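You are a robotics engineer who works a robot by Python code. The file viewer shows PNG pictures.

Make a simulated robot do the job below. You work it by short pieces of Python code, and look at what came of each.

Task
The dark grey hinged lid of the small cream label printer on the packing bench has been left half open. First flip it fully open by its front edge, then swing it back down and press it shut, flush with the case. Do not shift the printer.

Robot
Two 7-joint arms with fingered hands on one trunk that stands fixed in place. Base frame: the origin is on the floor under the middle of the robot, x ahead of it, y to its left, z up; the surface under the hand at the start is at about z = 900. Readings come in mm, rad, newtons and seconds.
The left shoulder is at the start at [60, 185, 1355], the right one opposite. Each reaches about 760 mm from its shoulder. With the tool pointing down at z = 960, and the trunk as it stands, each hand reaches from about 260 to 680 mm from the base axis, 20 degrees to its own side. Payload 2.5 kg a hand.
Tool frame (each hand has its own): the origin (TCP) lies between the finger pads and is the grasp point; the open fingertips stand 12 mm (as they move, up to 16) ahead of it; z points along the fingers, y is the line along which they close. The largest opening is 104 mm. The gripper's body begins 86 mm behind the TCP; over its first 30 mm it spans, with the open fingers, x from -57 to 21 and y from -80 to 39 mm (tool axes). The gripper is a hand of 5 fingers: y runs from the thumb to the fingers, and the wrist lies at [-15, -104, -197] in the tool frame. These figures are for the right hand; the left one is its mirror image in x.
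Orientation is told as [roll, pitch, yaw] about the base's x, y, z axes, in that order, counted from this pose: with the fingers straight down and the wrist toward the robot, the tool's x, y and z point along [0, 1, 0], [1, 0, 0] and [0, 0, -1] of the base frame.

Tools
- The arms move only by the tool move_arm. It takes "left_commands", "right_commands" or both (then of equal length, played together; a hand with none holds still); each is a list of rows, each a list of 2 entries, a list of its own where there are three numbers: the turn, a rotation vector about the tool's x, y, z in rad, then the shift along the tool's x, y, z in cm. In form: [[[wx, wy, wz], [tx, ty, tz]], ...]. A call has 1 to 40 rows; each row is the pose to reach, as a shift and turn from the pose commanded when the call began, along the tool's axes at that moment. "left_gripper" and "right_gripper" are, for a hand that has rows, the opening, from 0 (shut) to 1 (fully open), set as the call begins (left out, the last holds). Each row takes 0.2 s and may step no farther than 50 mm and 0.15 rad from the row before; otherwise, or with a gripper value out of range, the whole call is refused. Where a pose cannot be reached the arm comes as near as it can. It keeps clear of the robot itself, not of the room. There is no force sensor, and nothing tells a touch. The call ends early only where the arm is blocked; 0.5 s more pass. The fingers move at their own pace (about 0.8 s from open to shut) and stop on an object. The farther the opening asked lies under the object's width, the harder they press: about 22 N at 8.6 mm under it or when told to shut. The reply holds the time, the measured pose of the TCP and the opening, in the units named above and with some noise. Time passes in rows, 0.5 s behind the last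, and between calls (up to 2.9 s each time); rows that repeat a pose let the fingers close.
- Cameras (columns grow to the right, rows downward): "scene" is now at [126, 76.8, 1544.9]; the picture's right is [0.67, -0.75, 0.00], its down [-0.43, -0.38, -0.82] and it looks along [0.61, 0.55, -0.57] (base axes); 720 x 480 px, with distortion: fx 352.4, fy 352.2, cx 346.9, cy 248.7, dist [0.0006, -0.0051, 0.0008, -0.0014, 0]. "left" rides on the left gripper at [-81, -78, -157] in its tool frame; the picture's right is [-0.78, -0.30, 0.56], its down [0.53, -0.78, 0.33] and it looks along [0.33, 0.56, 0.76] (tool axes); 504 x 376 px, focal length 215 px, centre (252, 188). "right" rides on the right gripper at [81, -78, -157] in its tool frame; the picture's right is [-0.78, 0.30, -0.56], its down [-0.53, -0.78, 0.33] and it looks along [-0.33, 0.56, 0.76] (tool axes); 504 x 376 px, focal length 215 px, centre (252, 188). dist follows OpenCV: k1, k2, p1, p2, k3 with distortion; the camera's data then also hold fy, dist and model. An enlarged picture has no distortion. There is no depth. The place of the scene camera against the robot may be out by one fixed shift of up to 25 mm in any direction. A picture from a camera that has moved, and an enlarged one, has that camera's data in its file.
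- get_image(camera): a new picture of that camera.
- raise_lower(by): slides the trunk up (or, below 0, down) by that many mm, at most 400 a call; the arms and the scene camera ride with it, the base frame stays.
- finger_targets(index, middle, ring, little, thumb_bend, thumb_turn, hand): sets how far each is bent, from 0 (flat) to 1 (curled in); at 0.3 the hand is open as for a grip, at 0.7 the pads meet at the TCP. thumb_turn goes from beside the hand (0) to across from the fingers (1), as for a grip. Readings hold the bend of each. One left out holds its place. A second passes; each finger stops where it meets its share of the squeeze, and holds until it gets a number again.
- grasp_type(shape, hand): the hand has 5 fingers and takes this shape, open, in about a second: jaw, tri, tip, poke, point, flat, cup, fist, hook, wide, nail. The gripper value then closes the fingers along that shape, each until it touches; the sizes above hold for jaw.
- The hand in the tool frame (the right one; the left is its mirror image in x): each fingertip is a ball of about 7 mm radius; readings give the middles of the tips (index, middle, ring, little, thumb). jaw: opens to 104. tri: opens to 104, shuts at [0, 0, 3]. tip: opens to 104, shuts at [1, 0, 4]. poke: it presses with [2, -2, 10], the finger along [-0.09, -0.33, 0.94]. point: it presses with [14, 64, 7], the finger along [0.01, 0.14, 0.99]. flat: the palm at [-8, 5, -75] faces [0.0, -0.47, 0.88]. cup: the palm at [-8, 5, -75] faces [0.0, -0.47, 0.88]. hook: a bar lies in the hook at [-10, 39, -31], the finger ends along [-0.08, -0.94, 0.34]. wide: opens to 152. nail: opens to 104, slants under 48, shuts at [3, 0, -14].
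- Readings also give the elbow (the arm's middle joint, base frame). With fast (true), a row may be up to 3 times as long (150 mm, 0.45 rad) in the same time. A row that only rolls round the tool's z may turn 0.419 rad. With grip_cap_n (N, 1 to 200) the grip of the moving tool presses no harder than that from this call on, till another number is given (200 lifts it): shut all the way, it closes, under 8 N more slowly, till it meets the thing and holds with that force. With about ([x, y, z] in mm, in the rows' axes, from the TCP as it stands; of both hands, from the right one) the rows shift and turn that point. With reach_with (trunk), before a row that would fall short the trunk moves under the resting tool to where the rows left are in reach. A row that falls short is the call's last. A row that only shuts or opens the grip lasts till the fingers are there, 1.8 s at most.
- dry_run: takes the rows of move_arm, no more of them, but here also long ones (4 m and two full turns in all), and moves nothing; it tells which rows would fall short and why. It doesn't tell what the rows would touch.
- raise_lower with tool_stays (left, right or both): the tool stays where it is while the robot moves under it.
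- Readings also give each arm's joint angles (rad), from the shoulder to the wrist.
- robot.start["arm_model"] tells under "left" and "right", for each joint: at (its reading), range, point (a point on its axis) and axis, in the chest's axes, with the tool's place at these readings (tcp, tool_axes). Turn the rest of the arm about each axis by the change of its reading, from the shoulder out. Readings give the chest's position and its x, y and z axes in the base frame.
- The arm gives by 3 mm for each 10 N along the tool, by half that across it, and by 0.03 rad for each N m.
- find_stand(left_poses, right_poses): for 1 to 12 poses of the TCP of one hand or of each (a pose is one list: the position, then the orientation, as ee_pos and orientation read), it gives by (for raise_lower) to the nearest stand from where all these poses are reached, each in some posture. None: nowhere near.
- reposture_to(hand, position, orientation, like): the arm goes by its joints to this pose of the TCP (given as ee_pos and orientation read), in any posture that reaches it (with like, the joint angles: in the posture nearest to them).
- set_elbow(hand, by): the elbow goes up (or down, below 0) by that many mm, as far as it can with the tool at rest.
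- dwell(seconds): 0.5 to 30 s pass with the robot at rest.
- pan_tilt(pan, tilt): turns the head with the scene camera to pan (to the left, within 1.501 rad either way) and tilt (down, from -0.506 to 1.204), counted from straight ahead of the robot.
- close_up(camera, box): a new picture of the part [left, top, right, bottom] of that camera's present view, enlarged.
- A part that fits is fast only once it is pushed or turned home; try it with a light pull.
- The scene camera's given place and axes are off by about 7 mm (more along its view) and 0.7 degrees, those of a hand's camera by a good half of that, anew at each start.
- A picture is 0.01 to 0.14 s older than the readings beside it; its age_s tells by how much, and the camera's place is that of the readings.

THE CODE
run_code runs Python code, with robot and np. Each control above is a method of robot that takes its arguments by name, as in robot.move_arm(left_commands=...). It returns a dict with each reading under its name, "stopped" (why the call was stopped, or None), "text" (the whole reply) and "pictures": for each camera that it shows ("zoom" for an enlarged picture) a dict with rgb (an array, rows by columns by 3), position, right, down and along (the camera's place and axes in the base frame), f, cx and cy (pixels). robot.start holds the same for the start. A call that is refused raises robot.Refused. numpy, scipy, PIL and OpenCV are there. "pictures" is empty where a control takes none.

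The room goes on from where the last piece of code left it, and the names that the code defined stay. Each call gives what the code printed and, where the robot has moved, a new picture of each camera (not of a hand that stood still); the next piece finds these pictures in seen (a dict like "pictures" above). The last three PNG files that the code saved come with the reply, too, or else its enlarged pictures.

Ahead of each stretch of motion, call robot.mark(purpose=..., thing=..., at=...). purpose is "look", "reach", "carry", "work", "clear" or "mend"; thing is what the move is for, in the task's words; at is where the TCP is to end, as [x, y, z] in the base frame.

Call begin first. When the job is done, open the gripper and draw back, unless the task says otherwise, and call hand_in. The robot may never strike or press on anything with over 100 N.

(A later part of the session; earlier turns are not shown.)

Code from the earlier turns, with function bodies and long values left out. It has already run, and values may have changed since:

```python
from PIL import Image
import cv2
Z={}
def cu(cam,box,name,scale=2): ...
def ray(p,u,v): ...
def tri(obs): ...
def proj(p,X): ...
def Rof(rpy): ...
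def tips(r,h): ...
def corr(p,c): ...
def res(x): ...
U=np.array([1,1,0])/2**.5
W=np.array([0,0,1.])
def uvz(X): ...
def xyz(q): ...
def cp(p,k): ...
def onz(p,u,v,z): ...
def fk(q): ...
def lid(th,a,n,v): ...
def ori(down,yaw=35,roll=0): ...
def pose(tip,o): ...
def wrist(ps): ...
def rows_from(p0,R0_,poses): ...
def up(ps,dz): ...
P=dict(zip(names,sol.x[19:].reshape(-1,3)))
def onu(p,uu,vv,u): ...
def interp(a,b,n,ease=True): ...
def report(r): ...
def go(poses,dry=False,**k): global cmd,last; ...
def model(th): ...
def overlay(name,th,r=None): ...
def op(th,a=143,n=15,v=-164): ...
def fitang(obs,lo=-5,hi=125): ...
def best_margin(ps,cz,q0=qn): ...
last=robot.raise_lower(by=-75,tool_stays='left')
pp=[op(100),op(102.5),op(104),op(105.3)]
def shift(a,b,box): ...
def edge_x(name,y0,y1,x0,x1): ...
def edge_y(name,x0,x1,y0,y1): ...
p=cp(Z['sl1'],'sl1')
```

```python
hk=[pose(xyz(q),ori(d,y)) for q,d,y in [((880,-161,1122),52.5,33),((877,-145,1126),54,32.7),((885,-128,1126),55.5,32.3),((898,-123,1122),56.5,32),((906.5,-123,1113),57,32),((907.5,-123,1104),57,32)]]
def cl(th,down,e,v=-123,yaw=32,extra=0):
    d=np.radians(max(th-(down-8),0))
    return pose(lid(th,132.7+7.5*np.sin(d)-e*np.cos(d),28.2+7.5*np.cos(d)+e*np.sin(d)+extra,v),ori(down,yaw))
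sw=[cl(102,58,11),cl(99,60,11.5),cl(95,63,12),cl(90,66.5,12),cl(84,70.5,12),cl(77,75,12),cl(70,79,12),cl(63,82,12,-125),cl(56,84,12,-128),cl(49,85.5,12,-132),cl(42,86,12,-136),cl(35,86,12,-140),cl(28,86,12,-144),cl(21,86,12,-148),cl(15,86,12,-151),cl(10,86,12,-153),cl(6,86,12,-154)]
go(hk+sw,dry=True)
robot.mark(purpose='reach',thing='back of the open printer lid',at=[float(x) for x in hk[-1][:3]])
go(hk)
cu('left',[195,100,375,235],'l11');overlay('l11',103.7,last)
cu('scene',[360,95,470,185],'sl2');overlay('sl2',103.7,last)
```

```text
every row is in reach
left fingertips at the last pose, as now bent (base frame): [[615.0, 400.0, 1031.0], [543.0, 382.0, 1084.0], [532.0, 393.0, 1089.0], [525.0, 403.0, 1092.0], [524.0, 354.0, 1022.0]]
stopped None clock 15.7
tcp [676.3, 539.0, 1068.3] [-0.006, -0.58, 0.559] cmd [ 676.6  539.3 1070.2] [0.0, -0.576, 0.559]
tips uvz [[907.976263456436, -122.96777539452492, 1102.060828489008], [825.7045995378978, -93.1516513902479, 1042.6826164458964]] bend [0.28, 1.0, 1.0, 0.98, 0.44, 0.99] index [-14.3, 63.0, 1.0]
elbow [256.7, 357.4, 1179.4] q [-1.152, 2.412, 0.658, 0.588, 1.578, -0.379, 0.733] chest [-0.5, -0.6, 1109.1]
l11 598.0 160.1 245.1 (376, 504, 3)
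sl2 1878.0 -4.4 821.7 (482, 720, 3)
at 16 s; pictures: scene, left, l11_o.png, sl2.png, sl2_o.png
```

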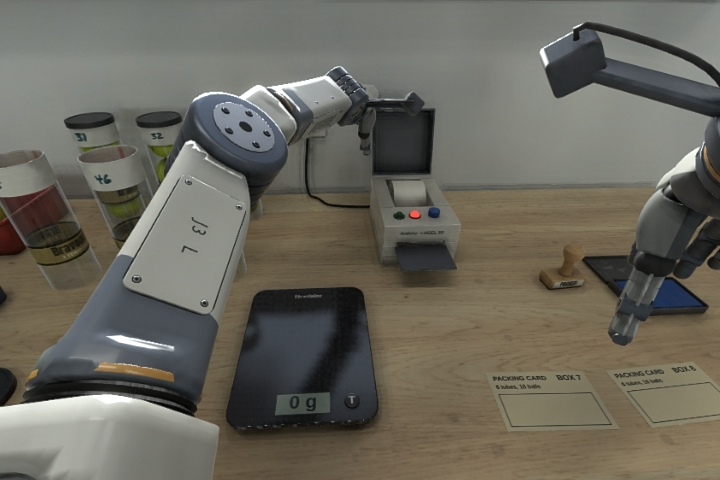

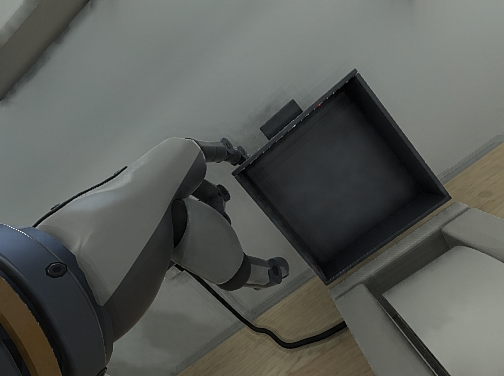

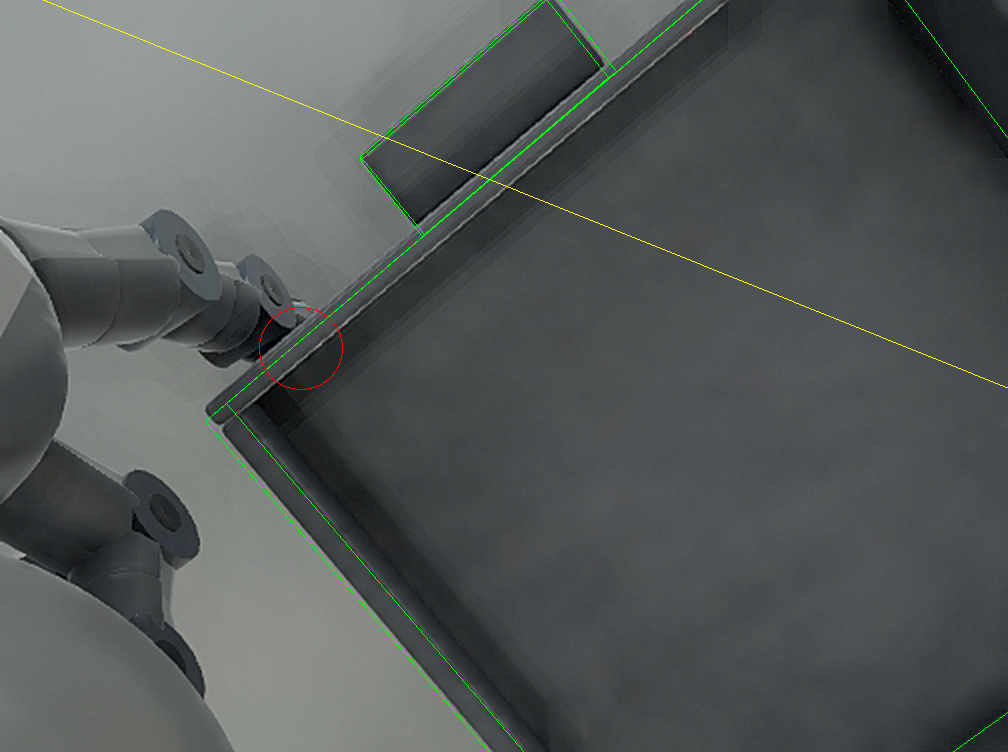

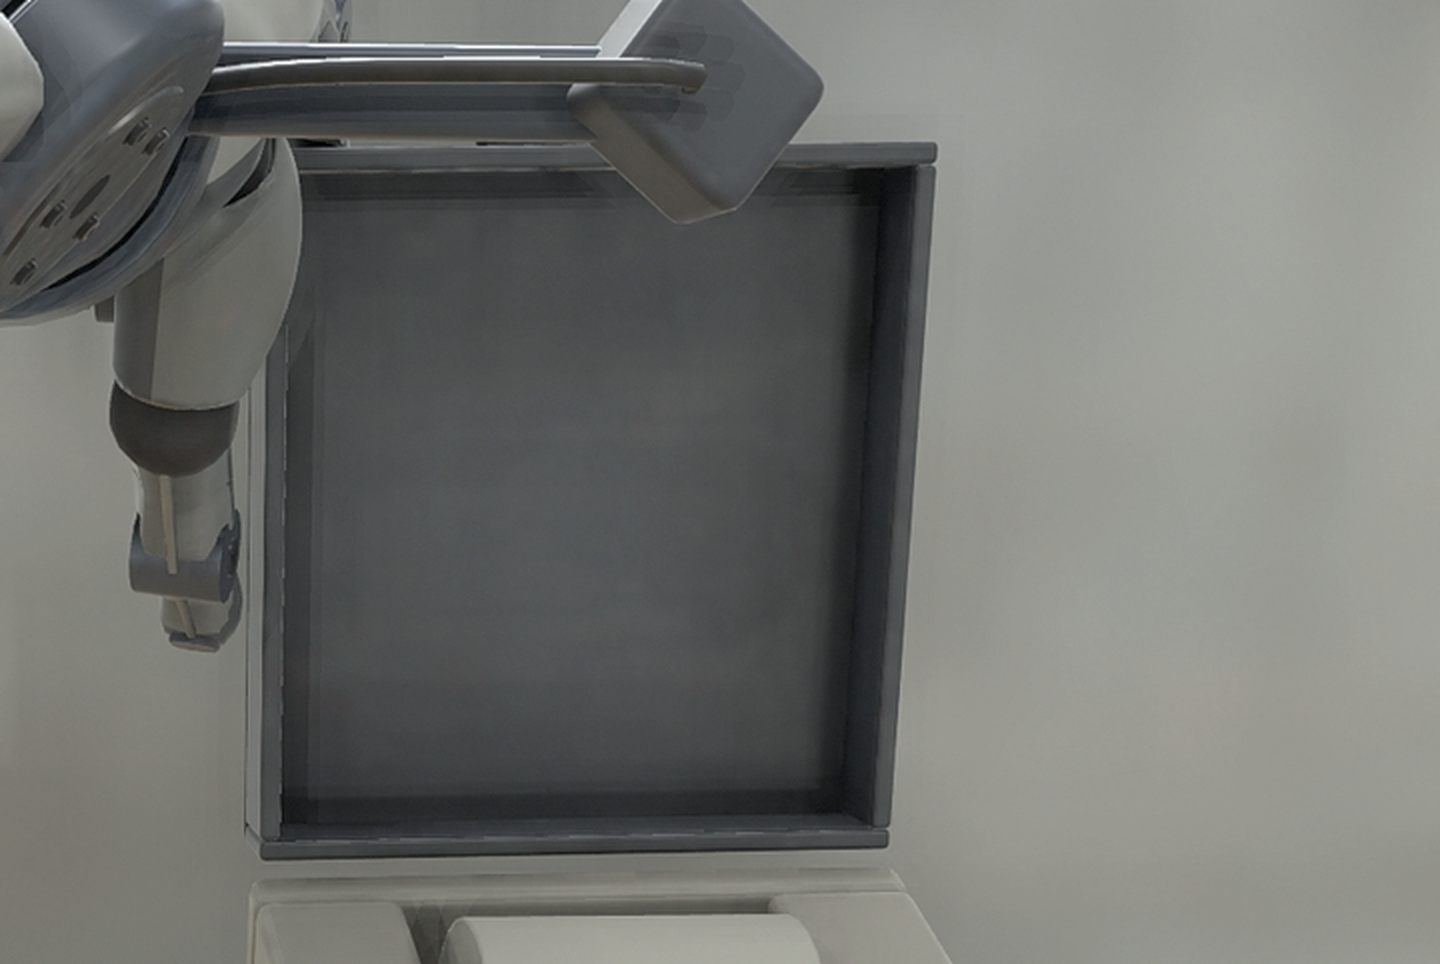

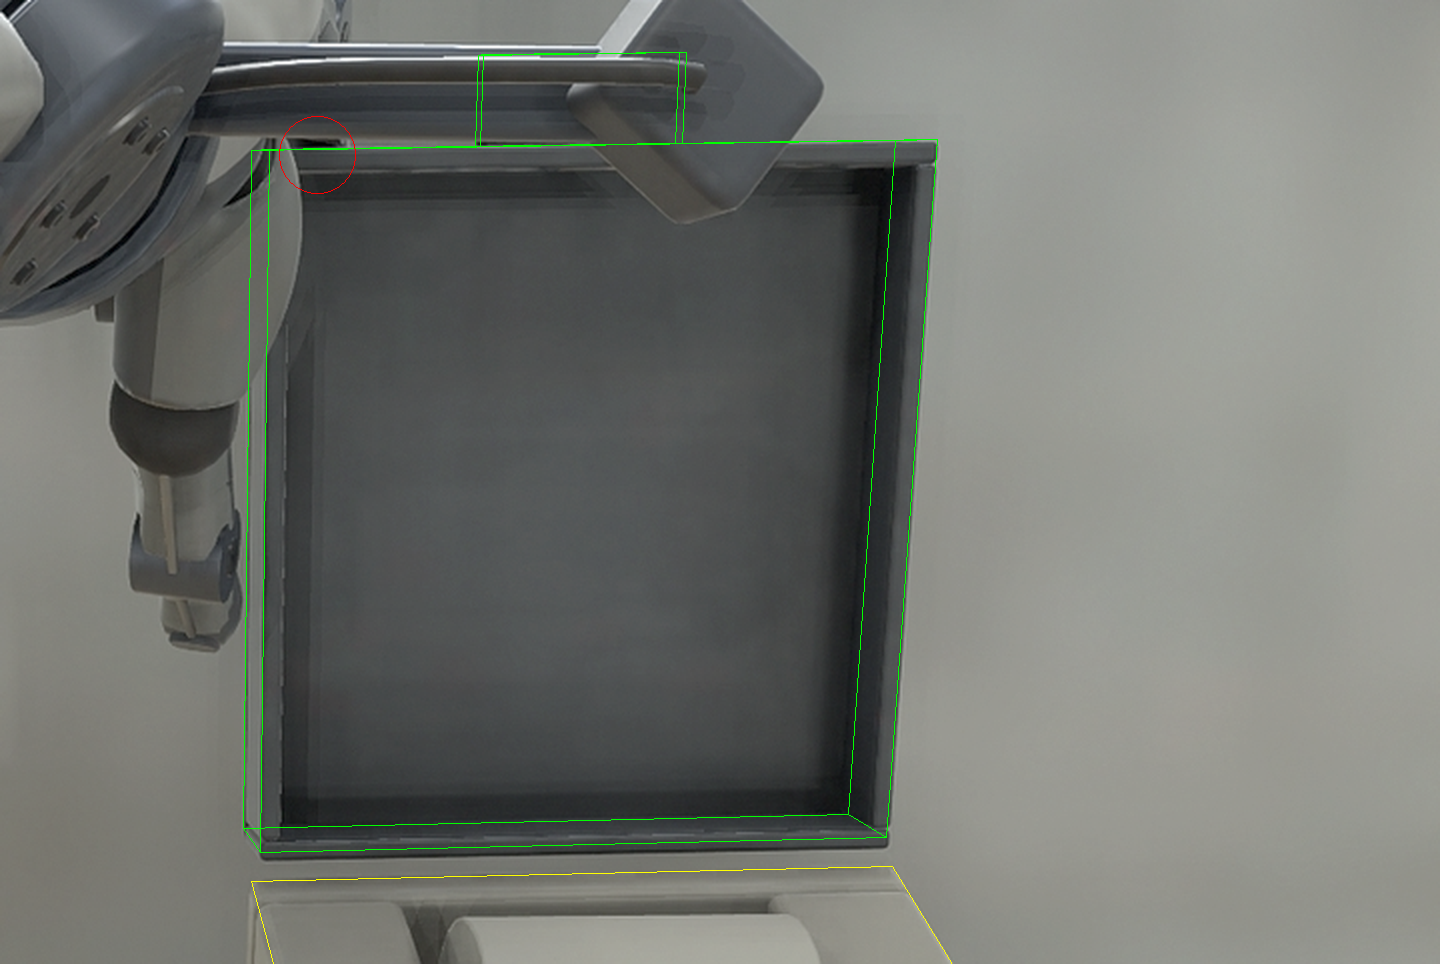

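```python
robot.mark(purpose='work',thing='swing the printer lid back down',at=[float(x) for x in sw[-1][:3]])
go(sw)
cu('left',[180,70,420,250],'l12');overlay('l12',5,last)
cu('scene',[355,135,485,250],'sb2');overlay('sb2',5,last)
```

```text
stopped None clock 19.3
tcp [557.1, 379.4, 1026.2] [-0.001, -0.069, 0.557] cmd [ 557.   379.  1028.2] [0.0, -0.07, 0.559]
tips uvz [[720.2515907056894, -153.82822761471672, 1029.560197500996], [620.5620220524647, -119.7743954663648, 1020.3013413218634]] bend [0.29, 1.0, 1.0, 0.98, 0.44, 0.99] index [-14.3, 63.0, 1.0]
elbow [196.9, 380.6, 1244.2] q [-0.7, 2.302, 0.585, 1.412, 1.543, -0.984, 1.033] chest [-0.4, -0.6, 1109.1]
l12 448.5 151.7 246.5 (376, 504, 3)
sb2 1473.3 53.5 476.7 (482, 720, 3)
at 19 s; pictures: scene, left, l12_o.png, sb2.png, sb2_o.png
```

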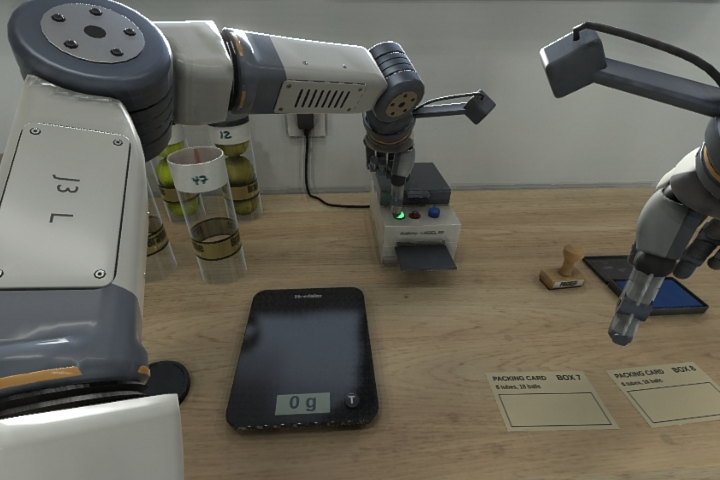

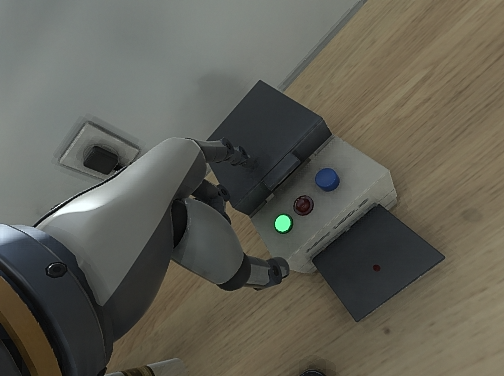

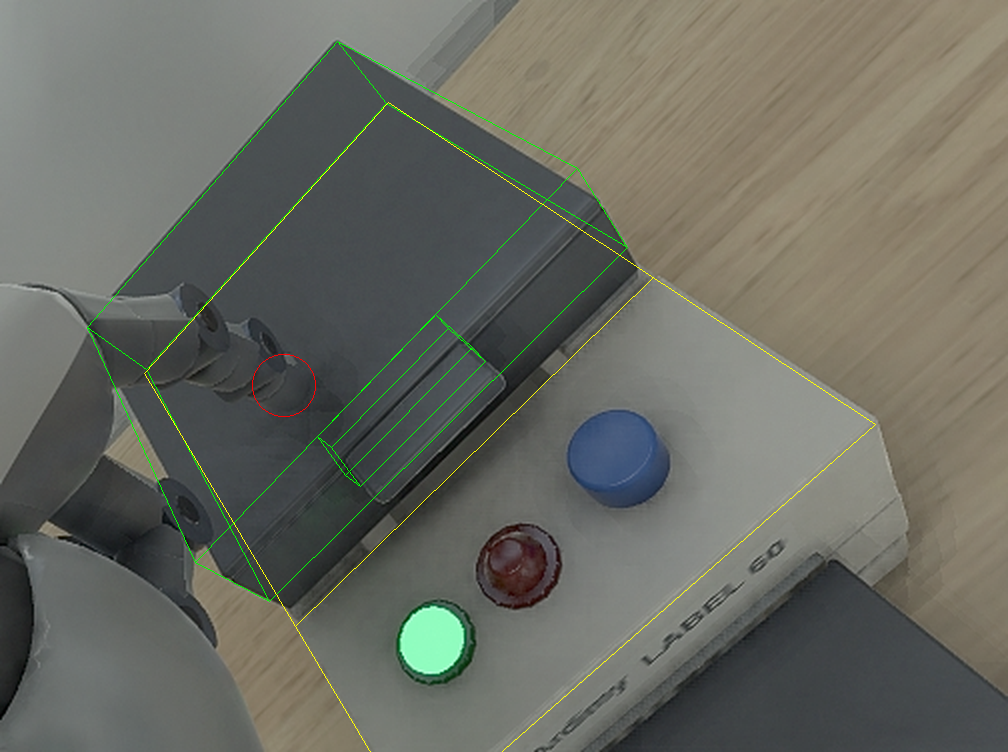

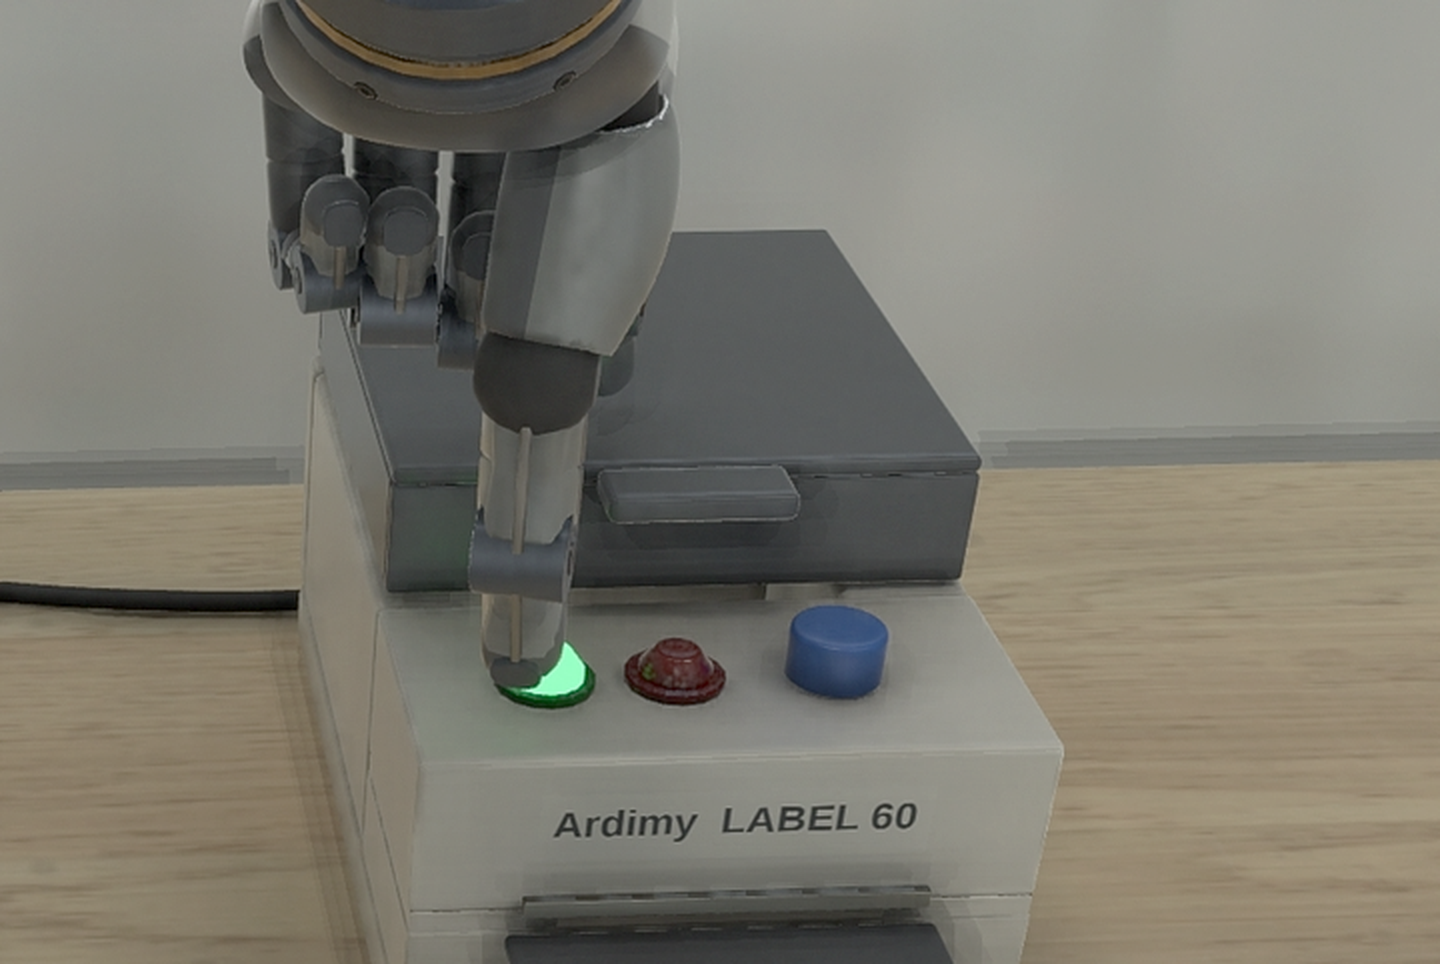

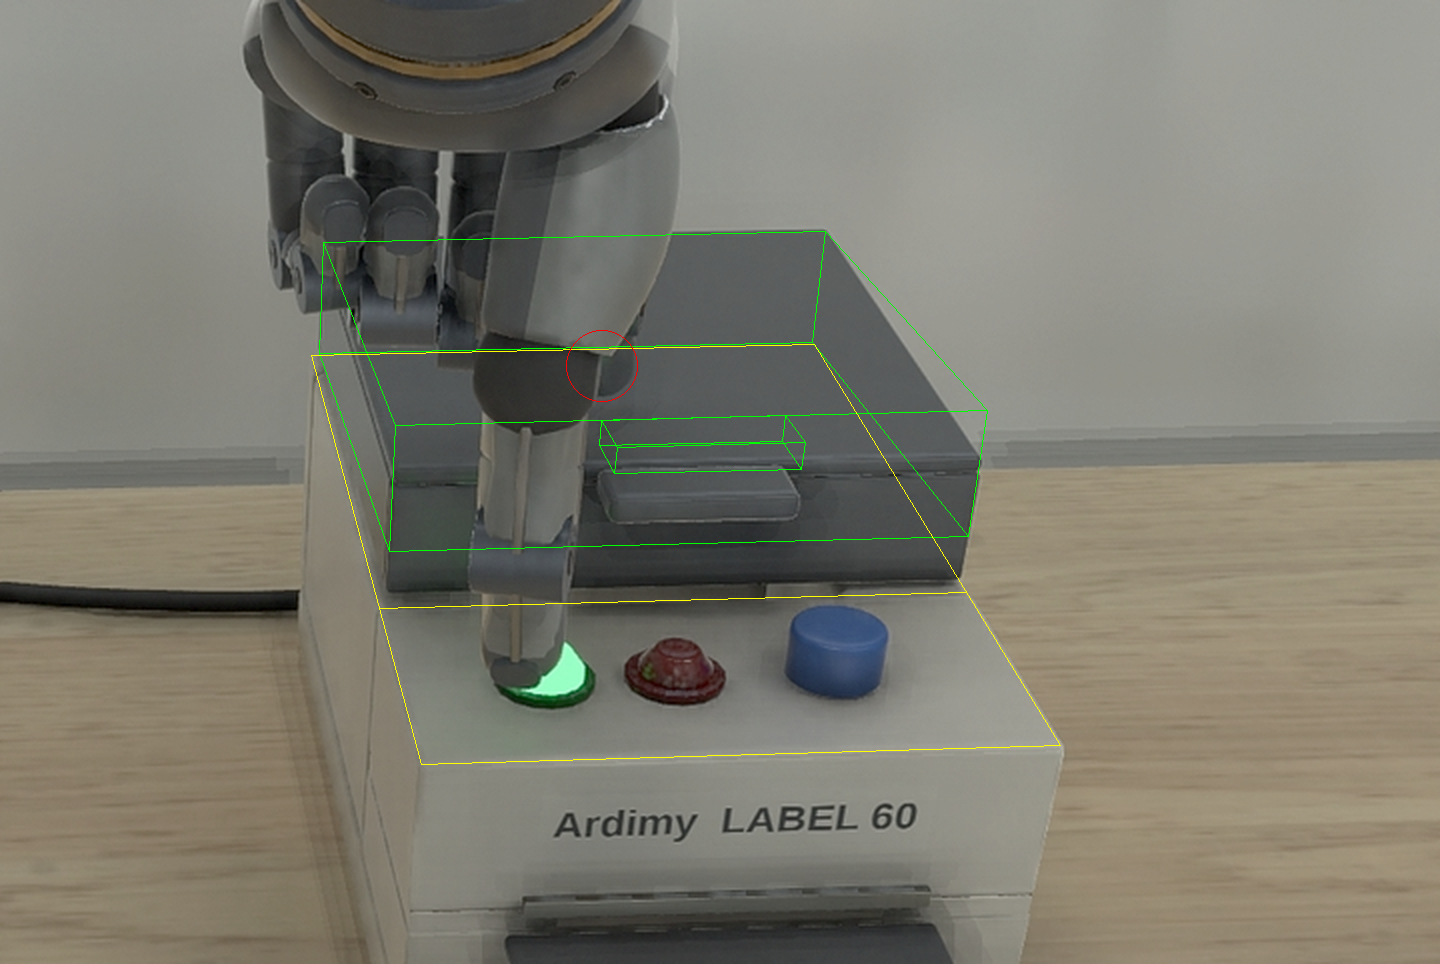

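```python
pr=[pose(xyz([718.3,-154,z]),ori(86,32)) for z in (1026,1021.5,1018.5,1017,1017)]
robot.mark(purpose='work',thing='press the printer lid shut',at=[float(x) for x in pr[-1][:3]])
go(pr)
cu('left',[180,70,420,250],'l13');overlay('l13',0,last)
cu('scene',[355,135,485,250],'sb3')
print(shift('sb2','sb3',(400,222,495,292)),shift('sb2','sb3',(300,300,520,450)))
```

```text
stopped None clock 20.4
tcp [557.3, 379.1, 1015.8] [-0.003, -0.078, 0.557] cmd [ 556.4  378.4 1012.8] [0.0, -0.07, 0.559]
tips uvz [[720.1463311817857, -154.17574457084433, 1019.7548331640769], [620.5427548203879, -120.14605187379003, 1009.5319377345406]] bend [0.29, 1.0, 1.0, 0.98, 0.44, 0.99] index [-14.3, 63.0, 1.0]
elbow [193.8, 379.5, 1241.3] q [-0.71, 2.293, 0.571, 1.44, 1.506, -0.955, 1.079] chest [-0.9, -0.9, 1109.1]
l13 448.5 151.7 246.5 (376, 504, 3)
sb3 1473.3 53.5 476.7 (482, 720, 3)
(0, 1, 0.987) (0, 1, 0.983)
at 20 s; pictures: scene, left, l13.png, l13_o.png, sb3.png
```

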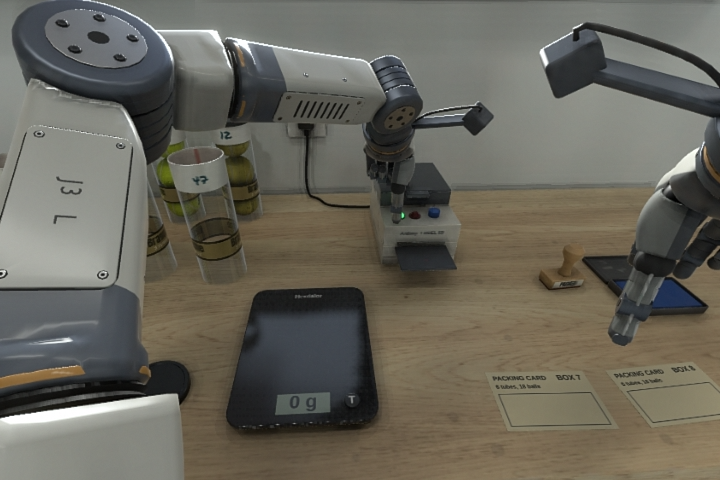

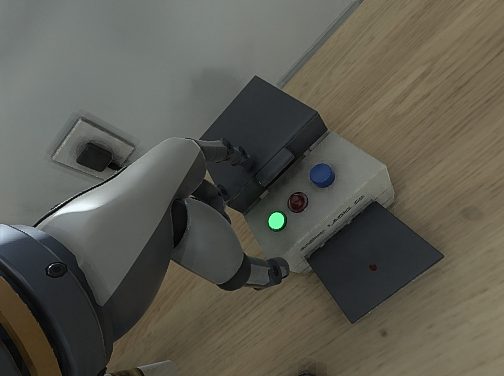

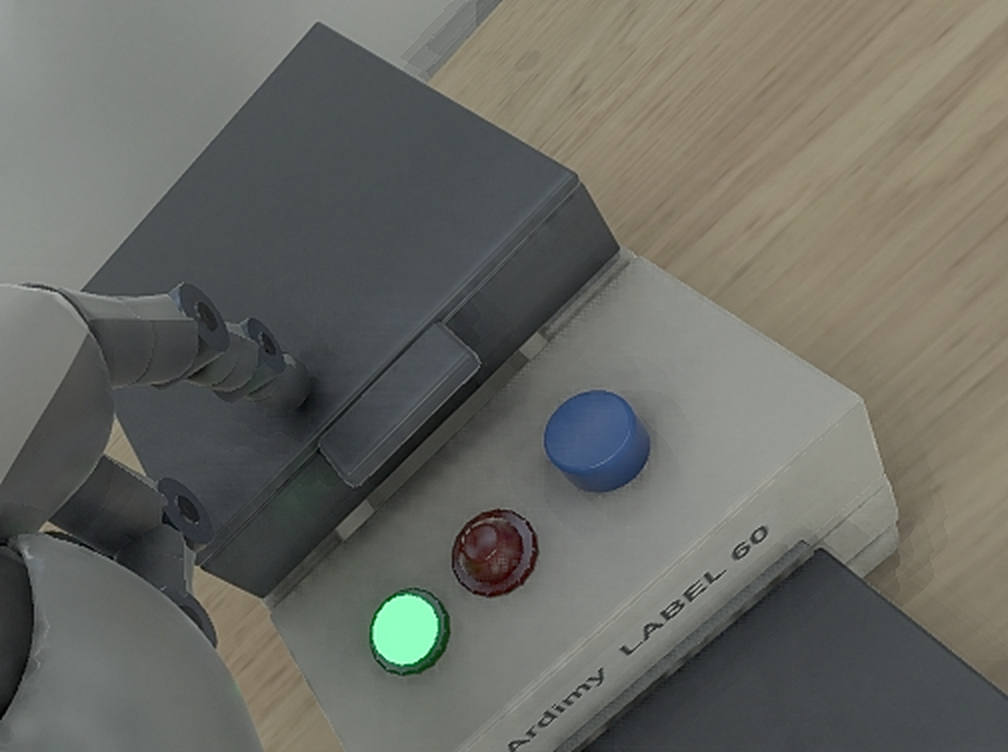

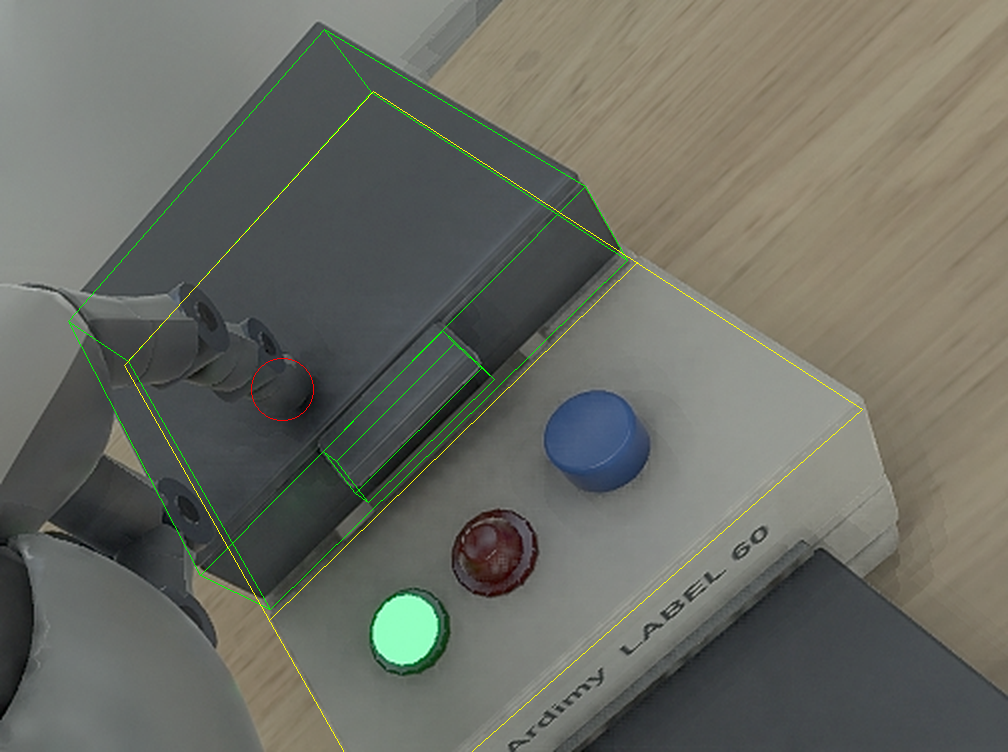

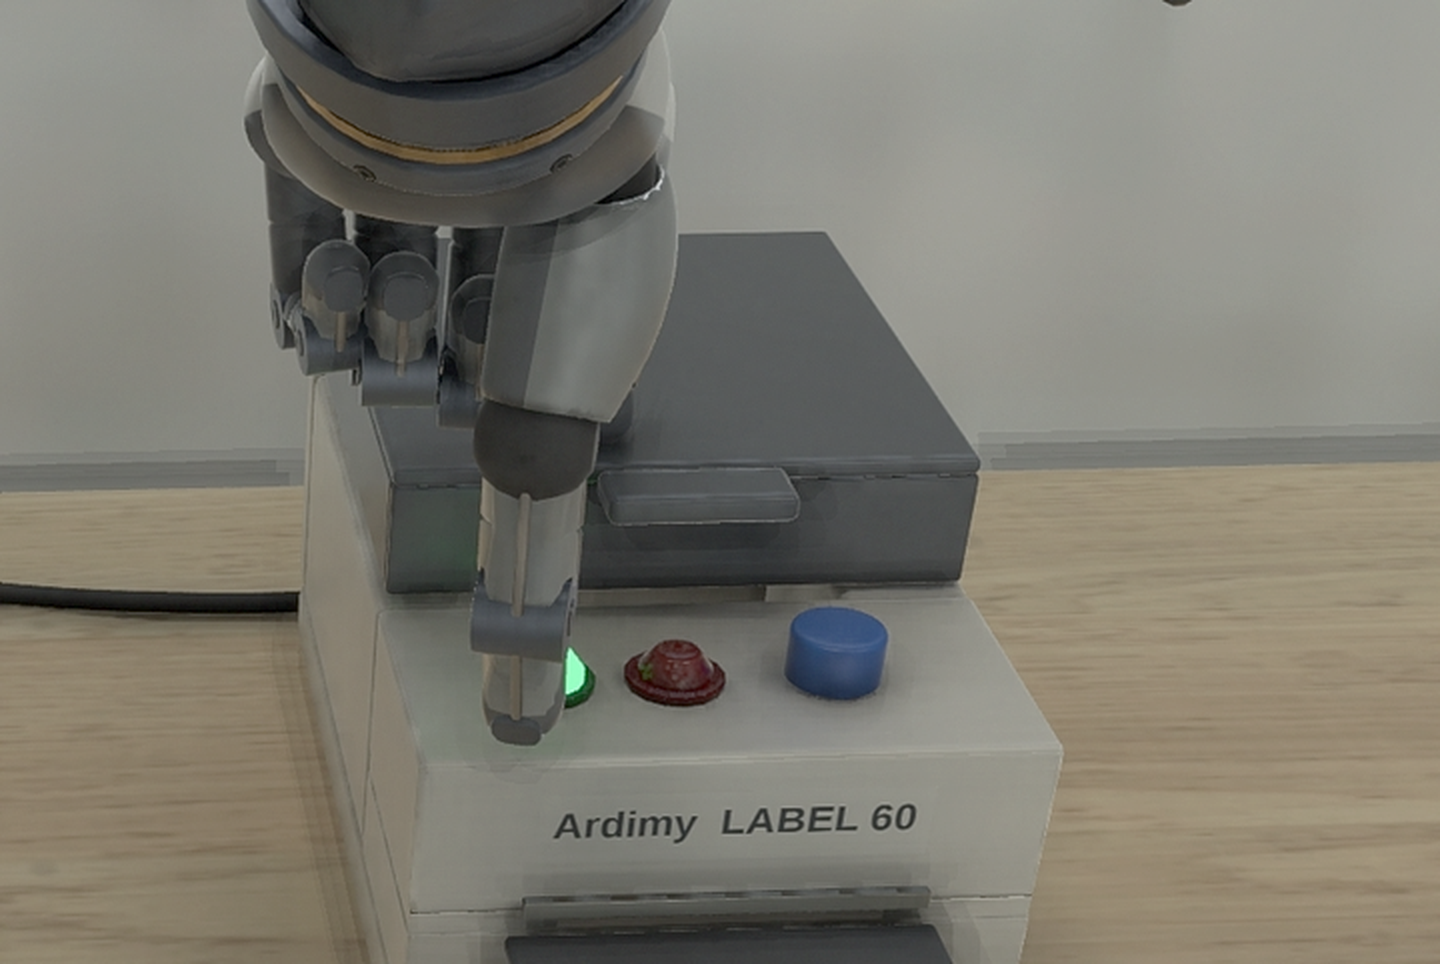

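```python
cu('scene',[365,165,415,215],'sg1')
cu('scene',[415,158,465,212],'sg2')
cu('left',[290,100,360,160],'lg1')
for n,a,b in (('top rear R',(825,233),(318,22)),('top front R',(978,460),(578,176)),('bottom front R',(960,580),(620,249)),('seam R',(968,598),(637,254)),('bottom front L',(389,593),(262,598)),('seam L',(381,611),(271,614)),('case front R',(1061,745),(862,398))):
    X,e=tri([(cp(Z['sb3'],'s'),a[0]/2,a[1]/2),(cp(Z['l13'],'l'),b[0]/2,b[1]/2)]);print(n,uvz(X),e)
```

```text
sg1 3388.2 -54.9 806.4 (482, 720, 3)
sg2 3137.0 -470.2 809.0 (482, 720, 3)
lg1 1345.5 -205.5 551.5 (376, 504, 3)
top rear R [ 840.7 -235.  1010.6] [0.3, 0.3]
top front R [ 707.  -234.  1012.4] [0.3, 0.3]
bottom front R [ 707.6 -234.8  983.4] [0.1, 0.1]
seam R [ 705.7 -236.8  979.9] [0.1, 0.1]
bottom front L [ 706.2 -108.7  985.2] [0.6, 0.6]
seam L [ 702.9 -107.   982.3] [0.2, 0.2]
case front R [ 639.2 -235.7  982.6] [0.4, 0.4]
at 20 s; pictures: sg1.png, sg2.png, lg1.png
```

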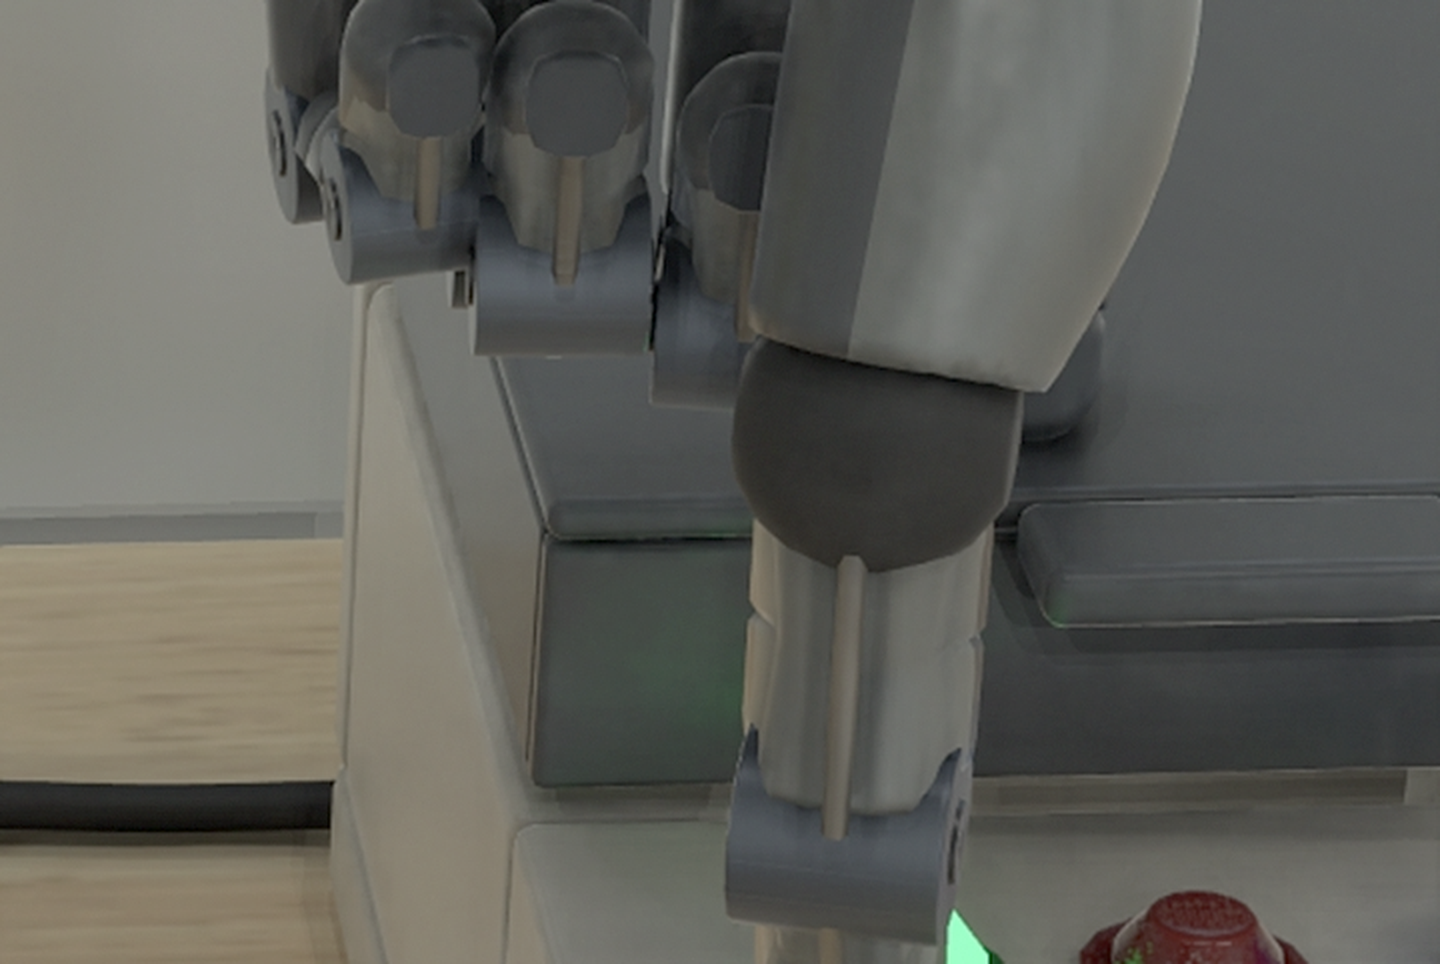

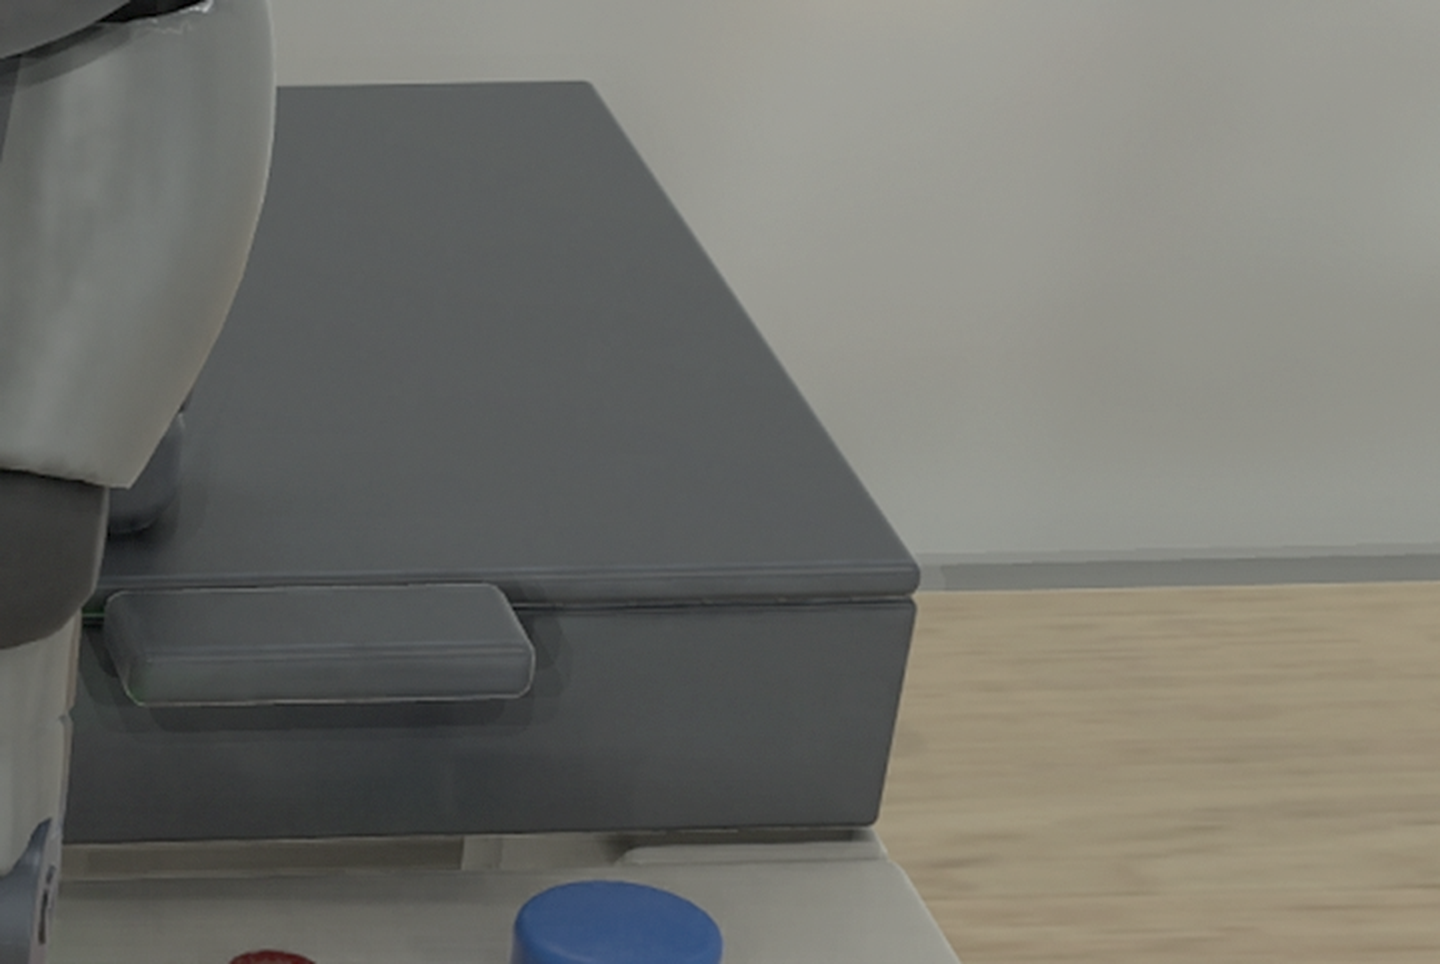

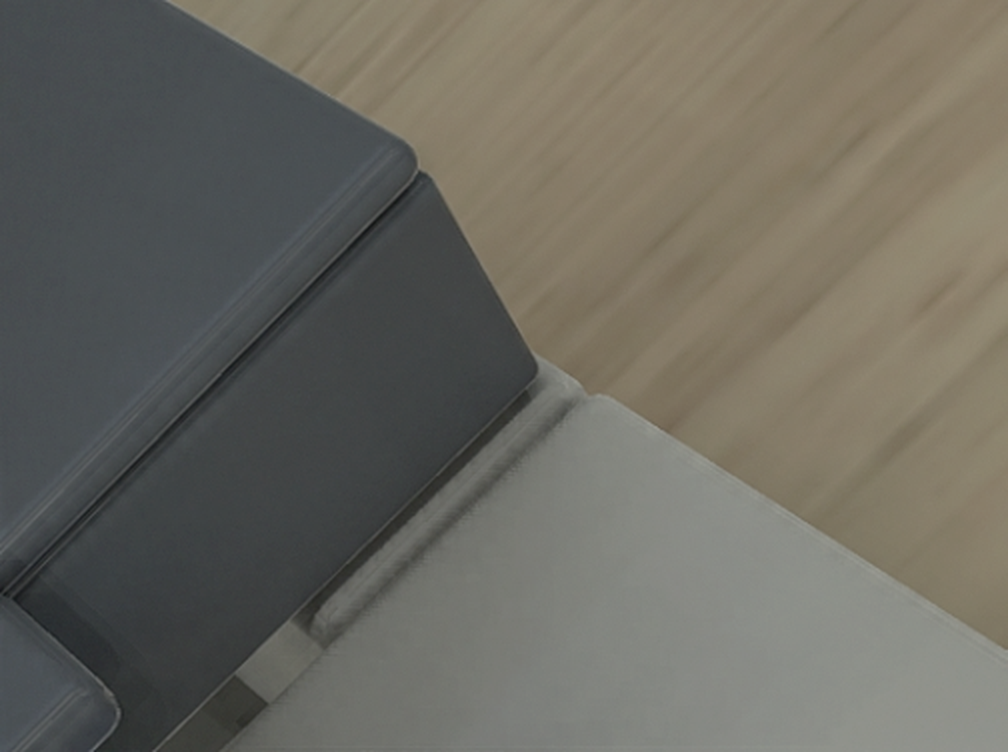

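```python
def fitline(name,a,b,w=4):
    g=Z[name]['rgb'].astype(float);a=np.array(a,float);b=np.array(b,float);pts_=[]
    from scipy.ndimage import map_coordinates
    d=(b-a)/np.linalg.norm(b-a);n=np.array([d[1],-d[0]]);s=np.arange(-w,w+.01,.25)
    for t in np.linspace(0.06,0.94,60):
        c=a+(b-a)*t;xy=c+np.outer(s,n)
        pr_=np.stack([map_coordinates(g[...,k],[xy[:,1],xy[:,0]],order=1) for k in range(3)],1)
        f=pr_[:,0]-pr_[:,2] if name=='sb1' else pr_.mean(1)
        gr=np.abs(np.diff(f))**3;pts_.append(c+n*((s[1:]-.125)*gr).sum()/gr.sum())
    pts_=np.array(pts_);vx,vy,x0,y0=cv2.fitLine(pts_.astype(np.float32),cv2.DIST_HUBER,0,.001,.001).ravel()
    return (x0-50*vx,y0-50*vy),(x0+50*vx,y0+50*vy),np.std((pts_-[x0,y0])@[vy,-vx])
def slope(name,a,b):
    A,Bq,e=fitline(name,a,b);p=cp(Z[name],name);N=np.cross(ray(p,*A)[1],ray(p,*Bq)[1])
    return round(float(np.degrees(np.arctan((N@U)/(N@W)))),2),round(float(e),2)
print('lid right top edge, scene',slope('sg2',(296,42),(459,286)))
print('case right top edge, scene (earlier)',slope('sb1',(452,112),(531,246)))
print('lid right top edge, hand',slope('l13',(160,11),(288,87)))
print('case right top edge, hand',slope('l13',(318,126),(431,198)))
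print('lid left top edge, scene',slope('sg1',(247,180),(271,255)))
```

```text
lid right top edge, scene (0.09, 0.1)
case right top edge, scene (earlier) (0.3, 0.24)
lid right top edge, hand (0.14, 0.1)
case right top edge, hand (-0.06, 0.12)
lid left top edge, scene (1.1, 0.29)
at 20 s; pictures: none, as the robot has not moved
```

```python
back=[pose(xyz(q),ori(d,y)) for q,d,y in [((718.3,-154,1028),86,32),((716,-152,1050),86,32),((707,-141,1078),85,32),((691,-122,1103),83,32),((673,-100,1121),81,32),((659,-83,1131),80,32),((653,-75,1135),80,32)]]
go(back,dry=True)
robot.mark(purpose='clear',thing='printer lid',at=[float(x) for x in back[-1][:3]])
go(back)
last=robot.grasp_type(shape='jaw',hand='left');report(last);print(last['left_grip_width'])
cu('scene',[355,165,485,280],'sb4')
cu('scene',[415,158,465,212],'sg3')
print('printer shift px since before the stop test',shift('sb0','sb4',(200,240,520,420)),'lid vs pressed',shift('sg2','sg3',(300,200,480,440)))
print('lid slope',slope('sg3',(296,42),(459,286)))
p=cp(Z['sb4'],'s')
for n in('dot','trayR','trayL','fR','fL'): print(n,proj(p,P[n]))
overlay('sb4',0)
```

```text
every row is in reach
left fingertips at the last pose, as now bent (base frame): [[515.0, 410.0, 1135.0], [436.0, 388.0, 1179.0], [424.0, 400.0, 1183.0], [418.0, 410.0, 1186.0], [423.0, 364.0, 1114.0]]
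stopped None clock 22.3
tcp [455.7, 388.4, 1123.5] [0.002, -0.172, 0.553] cmd [ 455.   388.5 1124.3] [0.0, -0.175, 0.559]
tips uvz [[653.6797565211128, -75.4217389345373, 1134.6963387231224], [556.0593646863044, -41.72577072746245, 1113.3143176632161]] bend [0.29, 1.0, 1.0, 0.98, 0.44, 0.99] index [-14.0, 62.7, -0.5]
elbow [98.9, 419.0, 1235.8] q [-0.145, 2.044, 0.525, 1.787, 1.435, -1.325, 1.005] chest [-0.1, 0.5, 1105.7]
stopped None clock 23.2
tcp [456.0, 388.3, 1123.4] [0.002, -0.172, 0.553] cmd [ 455.   388.5 1124.3] [0.0, -0.175, 0.559]
tips uvz [[651.9706121609722, -67.1415901602537, 1130.6075314669276], [540.6816836768733, -34.535486181724266, 1111.3143622041432]] bend [0.31, 0.37, 0.36, 0.41, 0.33, 0.97] index [-6.1, 58.3, 2.8]
elbow [95.9, 418.5, 1233.0] q [-0.148, 2.047, 0.525, 1.785, 1.436, -1.323, 1.004] chest [-0.2, 0.5, 1105.7]
96.9
sb4 1473.3 53.7 351.0 (482, 720, 3)
sg3 3137.0 -470.2 809.0 (482, 720, 3)
printer shift px since before the stop test (1, -6, 0.979) lid vs pressed (3, -15, 0.993)
lid slope (-0.24, 1.2)
dot [383.7 391.3]
trayR [513.8 424.8]
trayL [280.8 432.4]
fR [531.2 240.8]
fL [211.4 251.3]
at 23 s; pictures: scene, left, sb4.png, sg3.png, sb4_o.png
```

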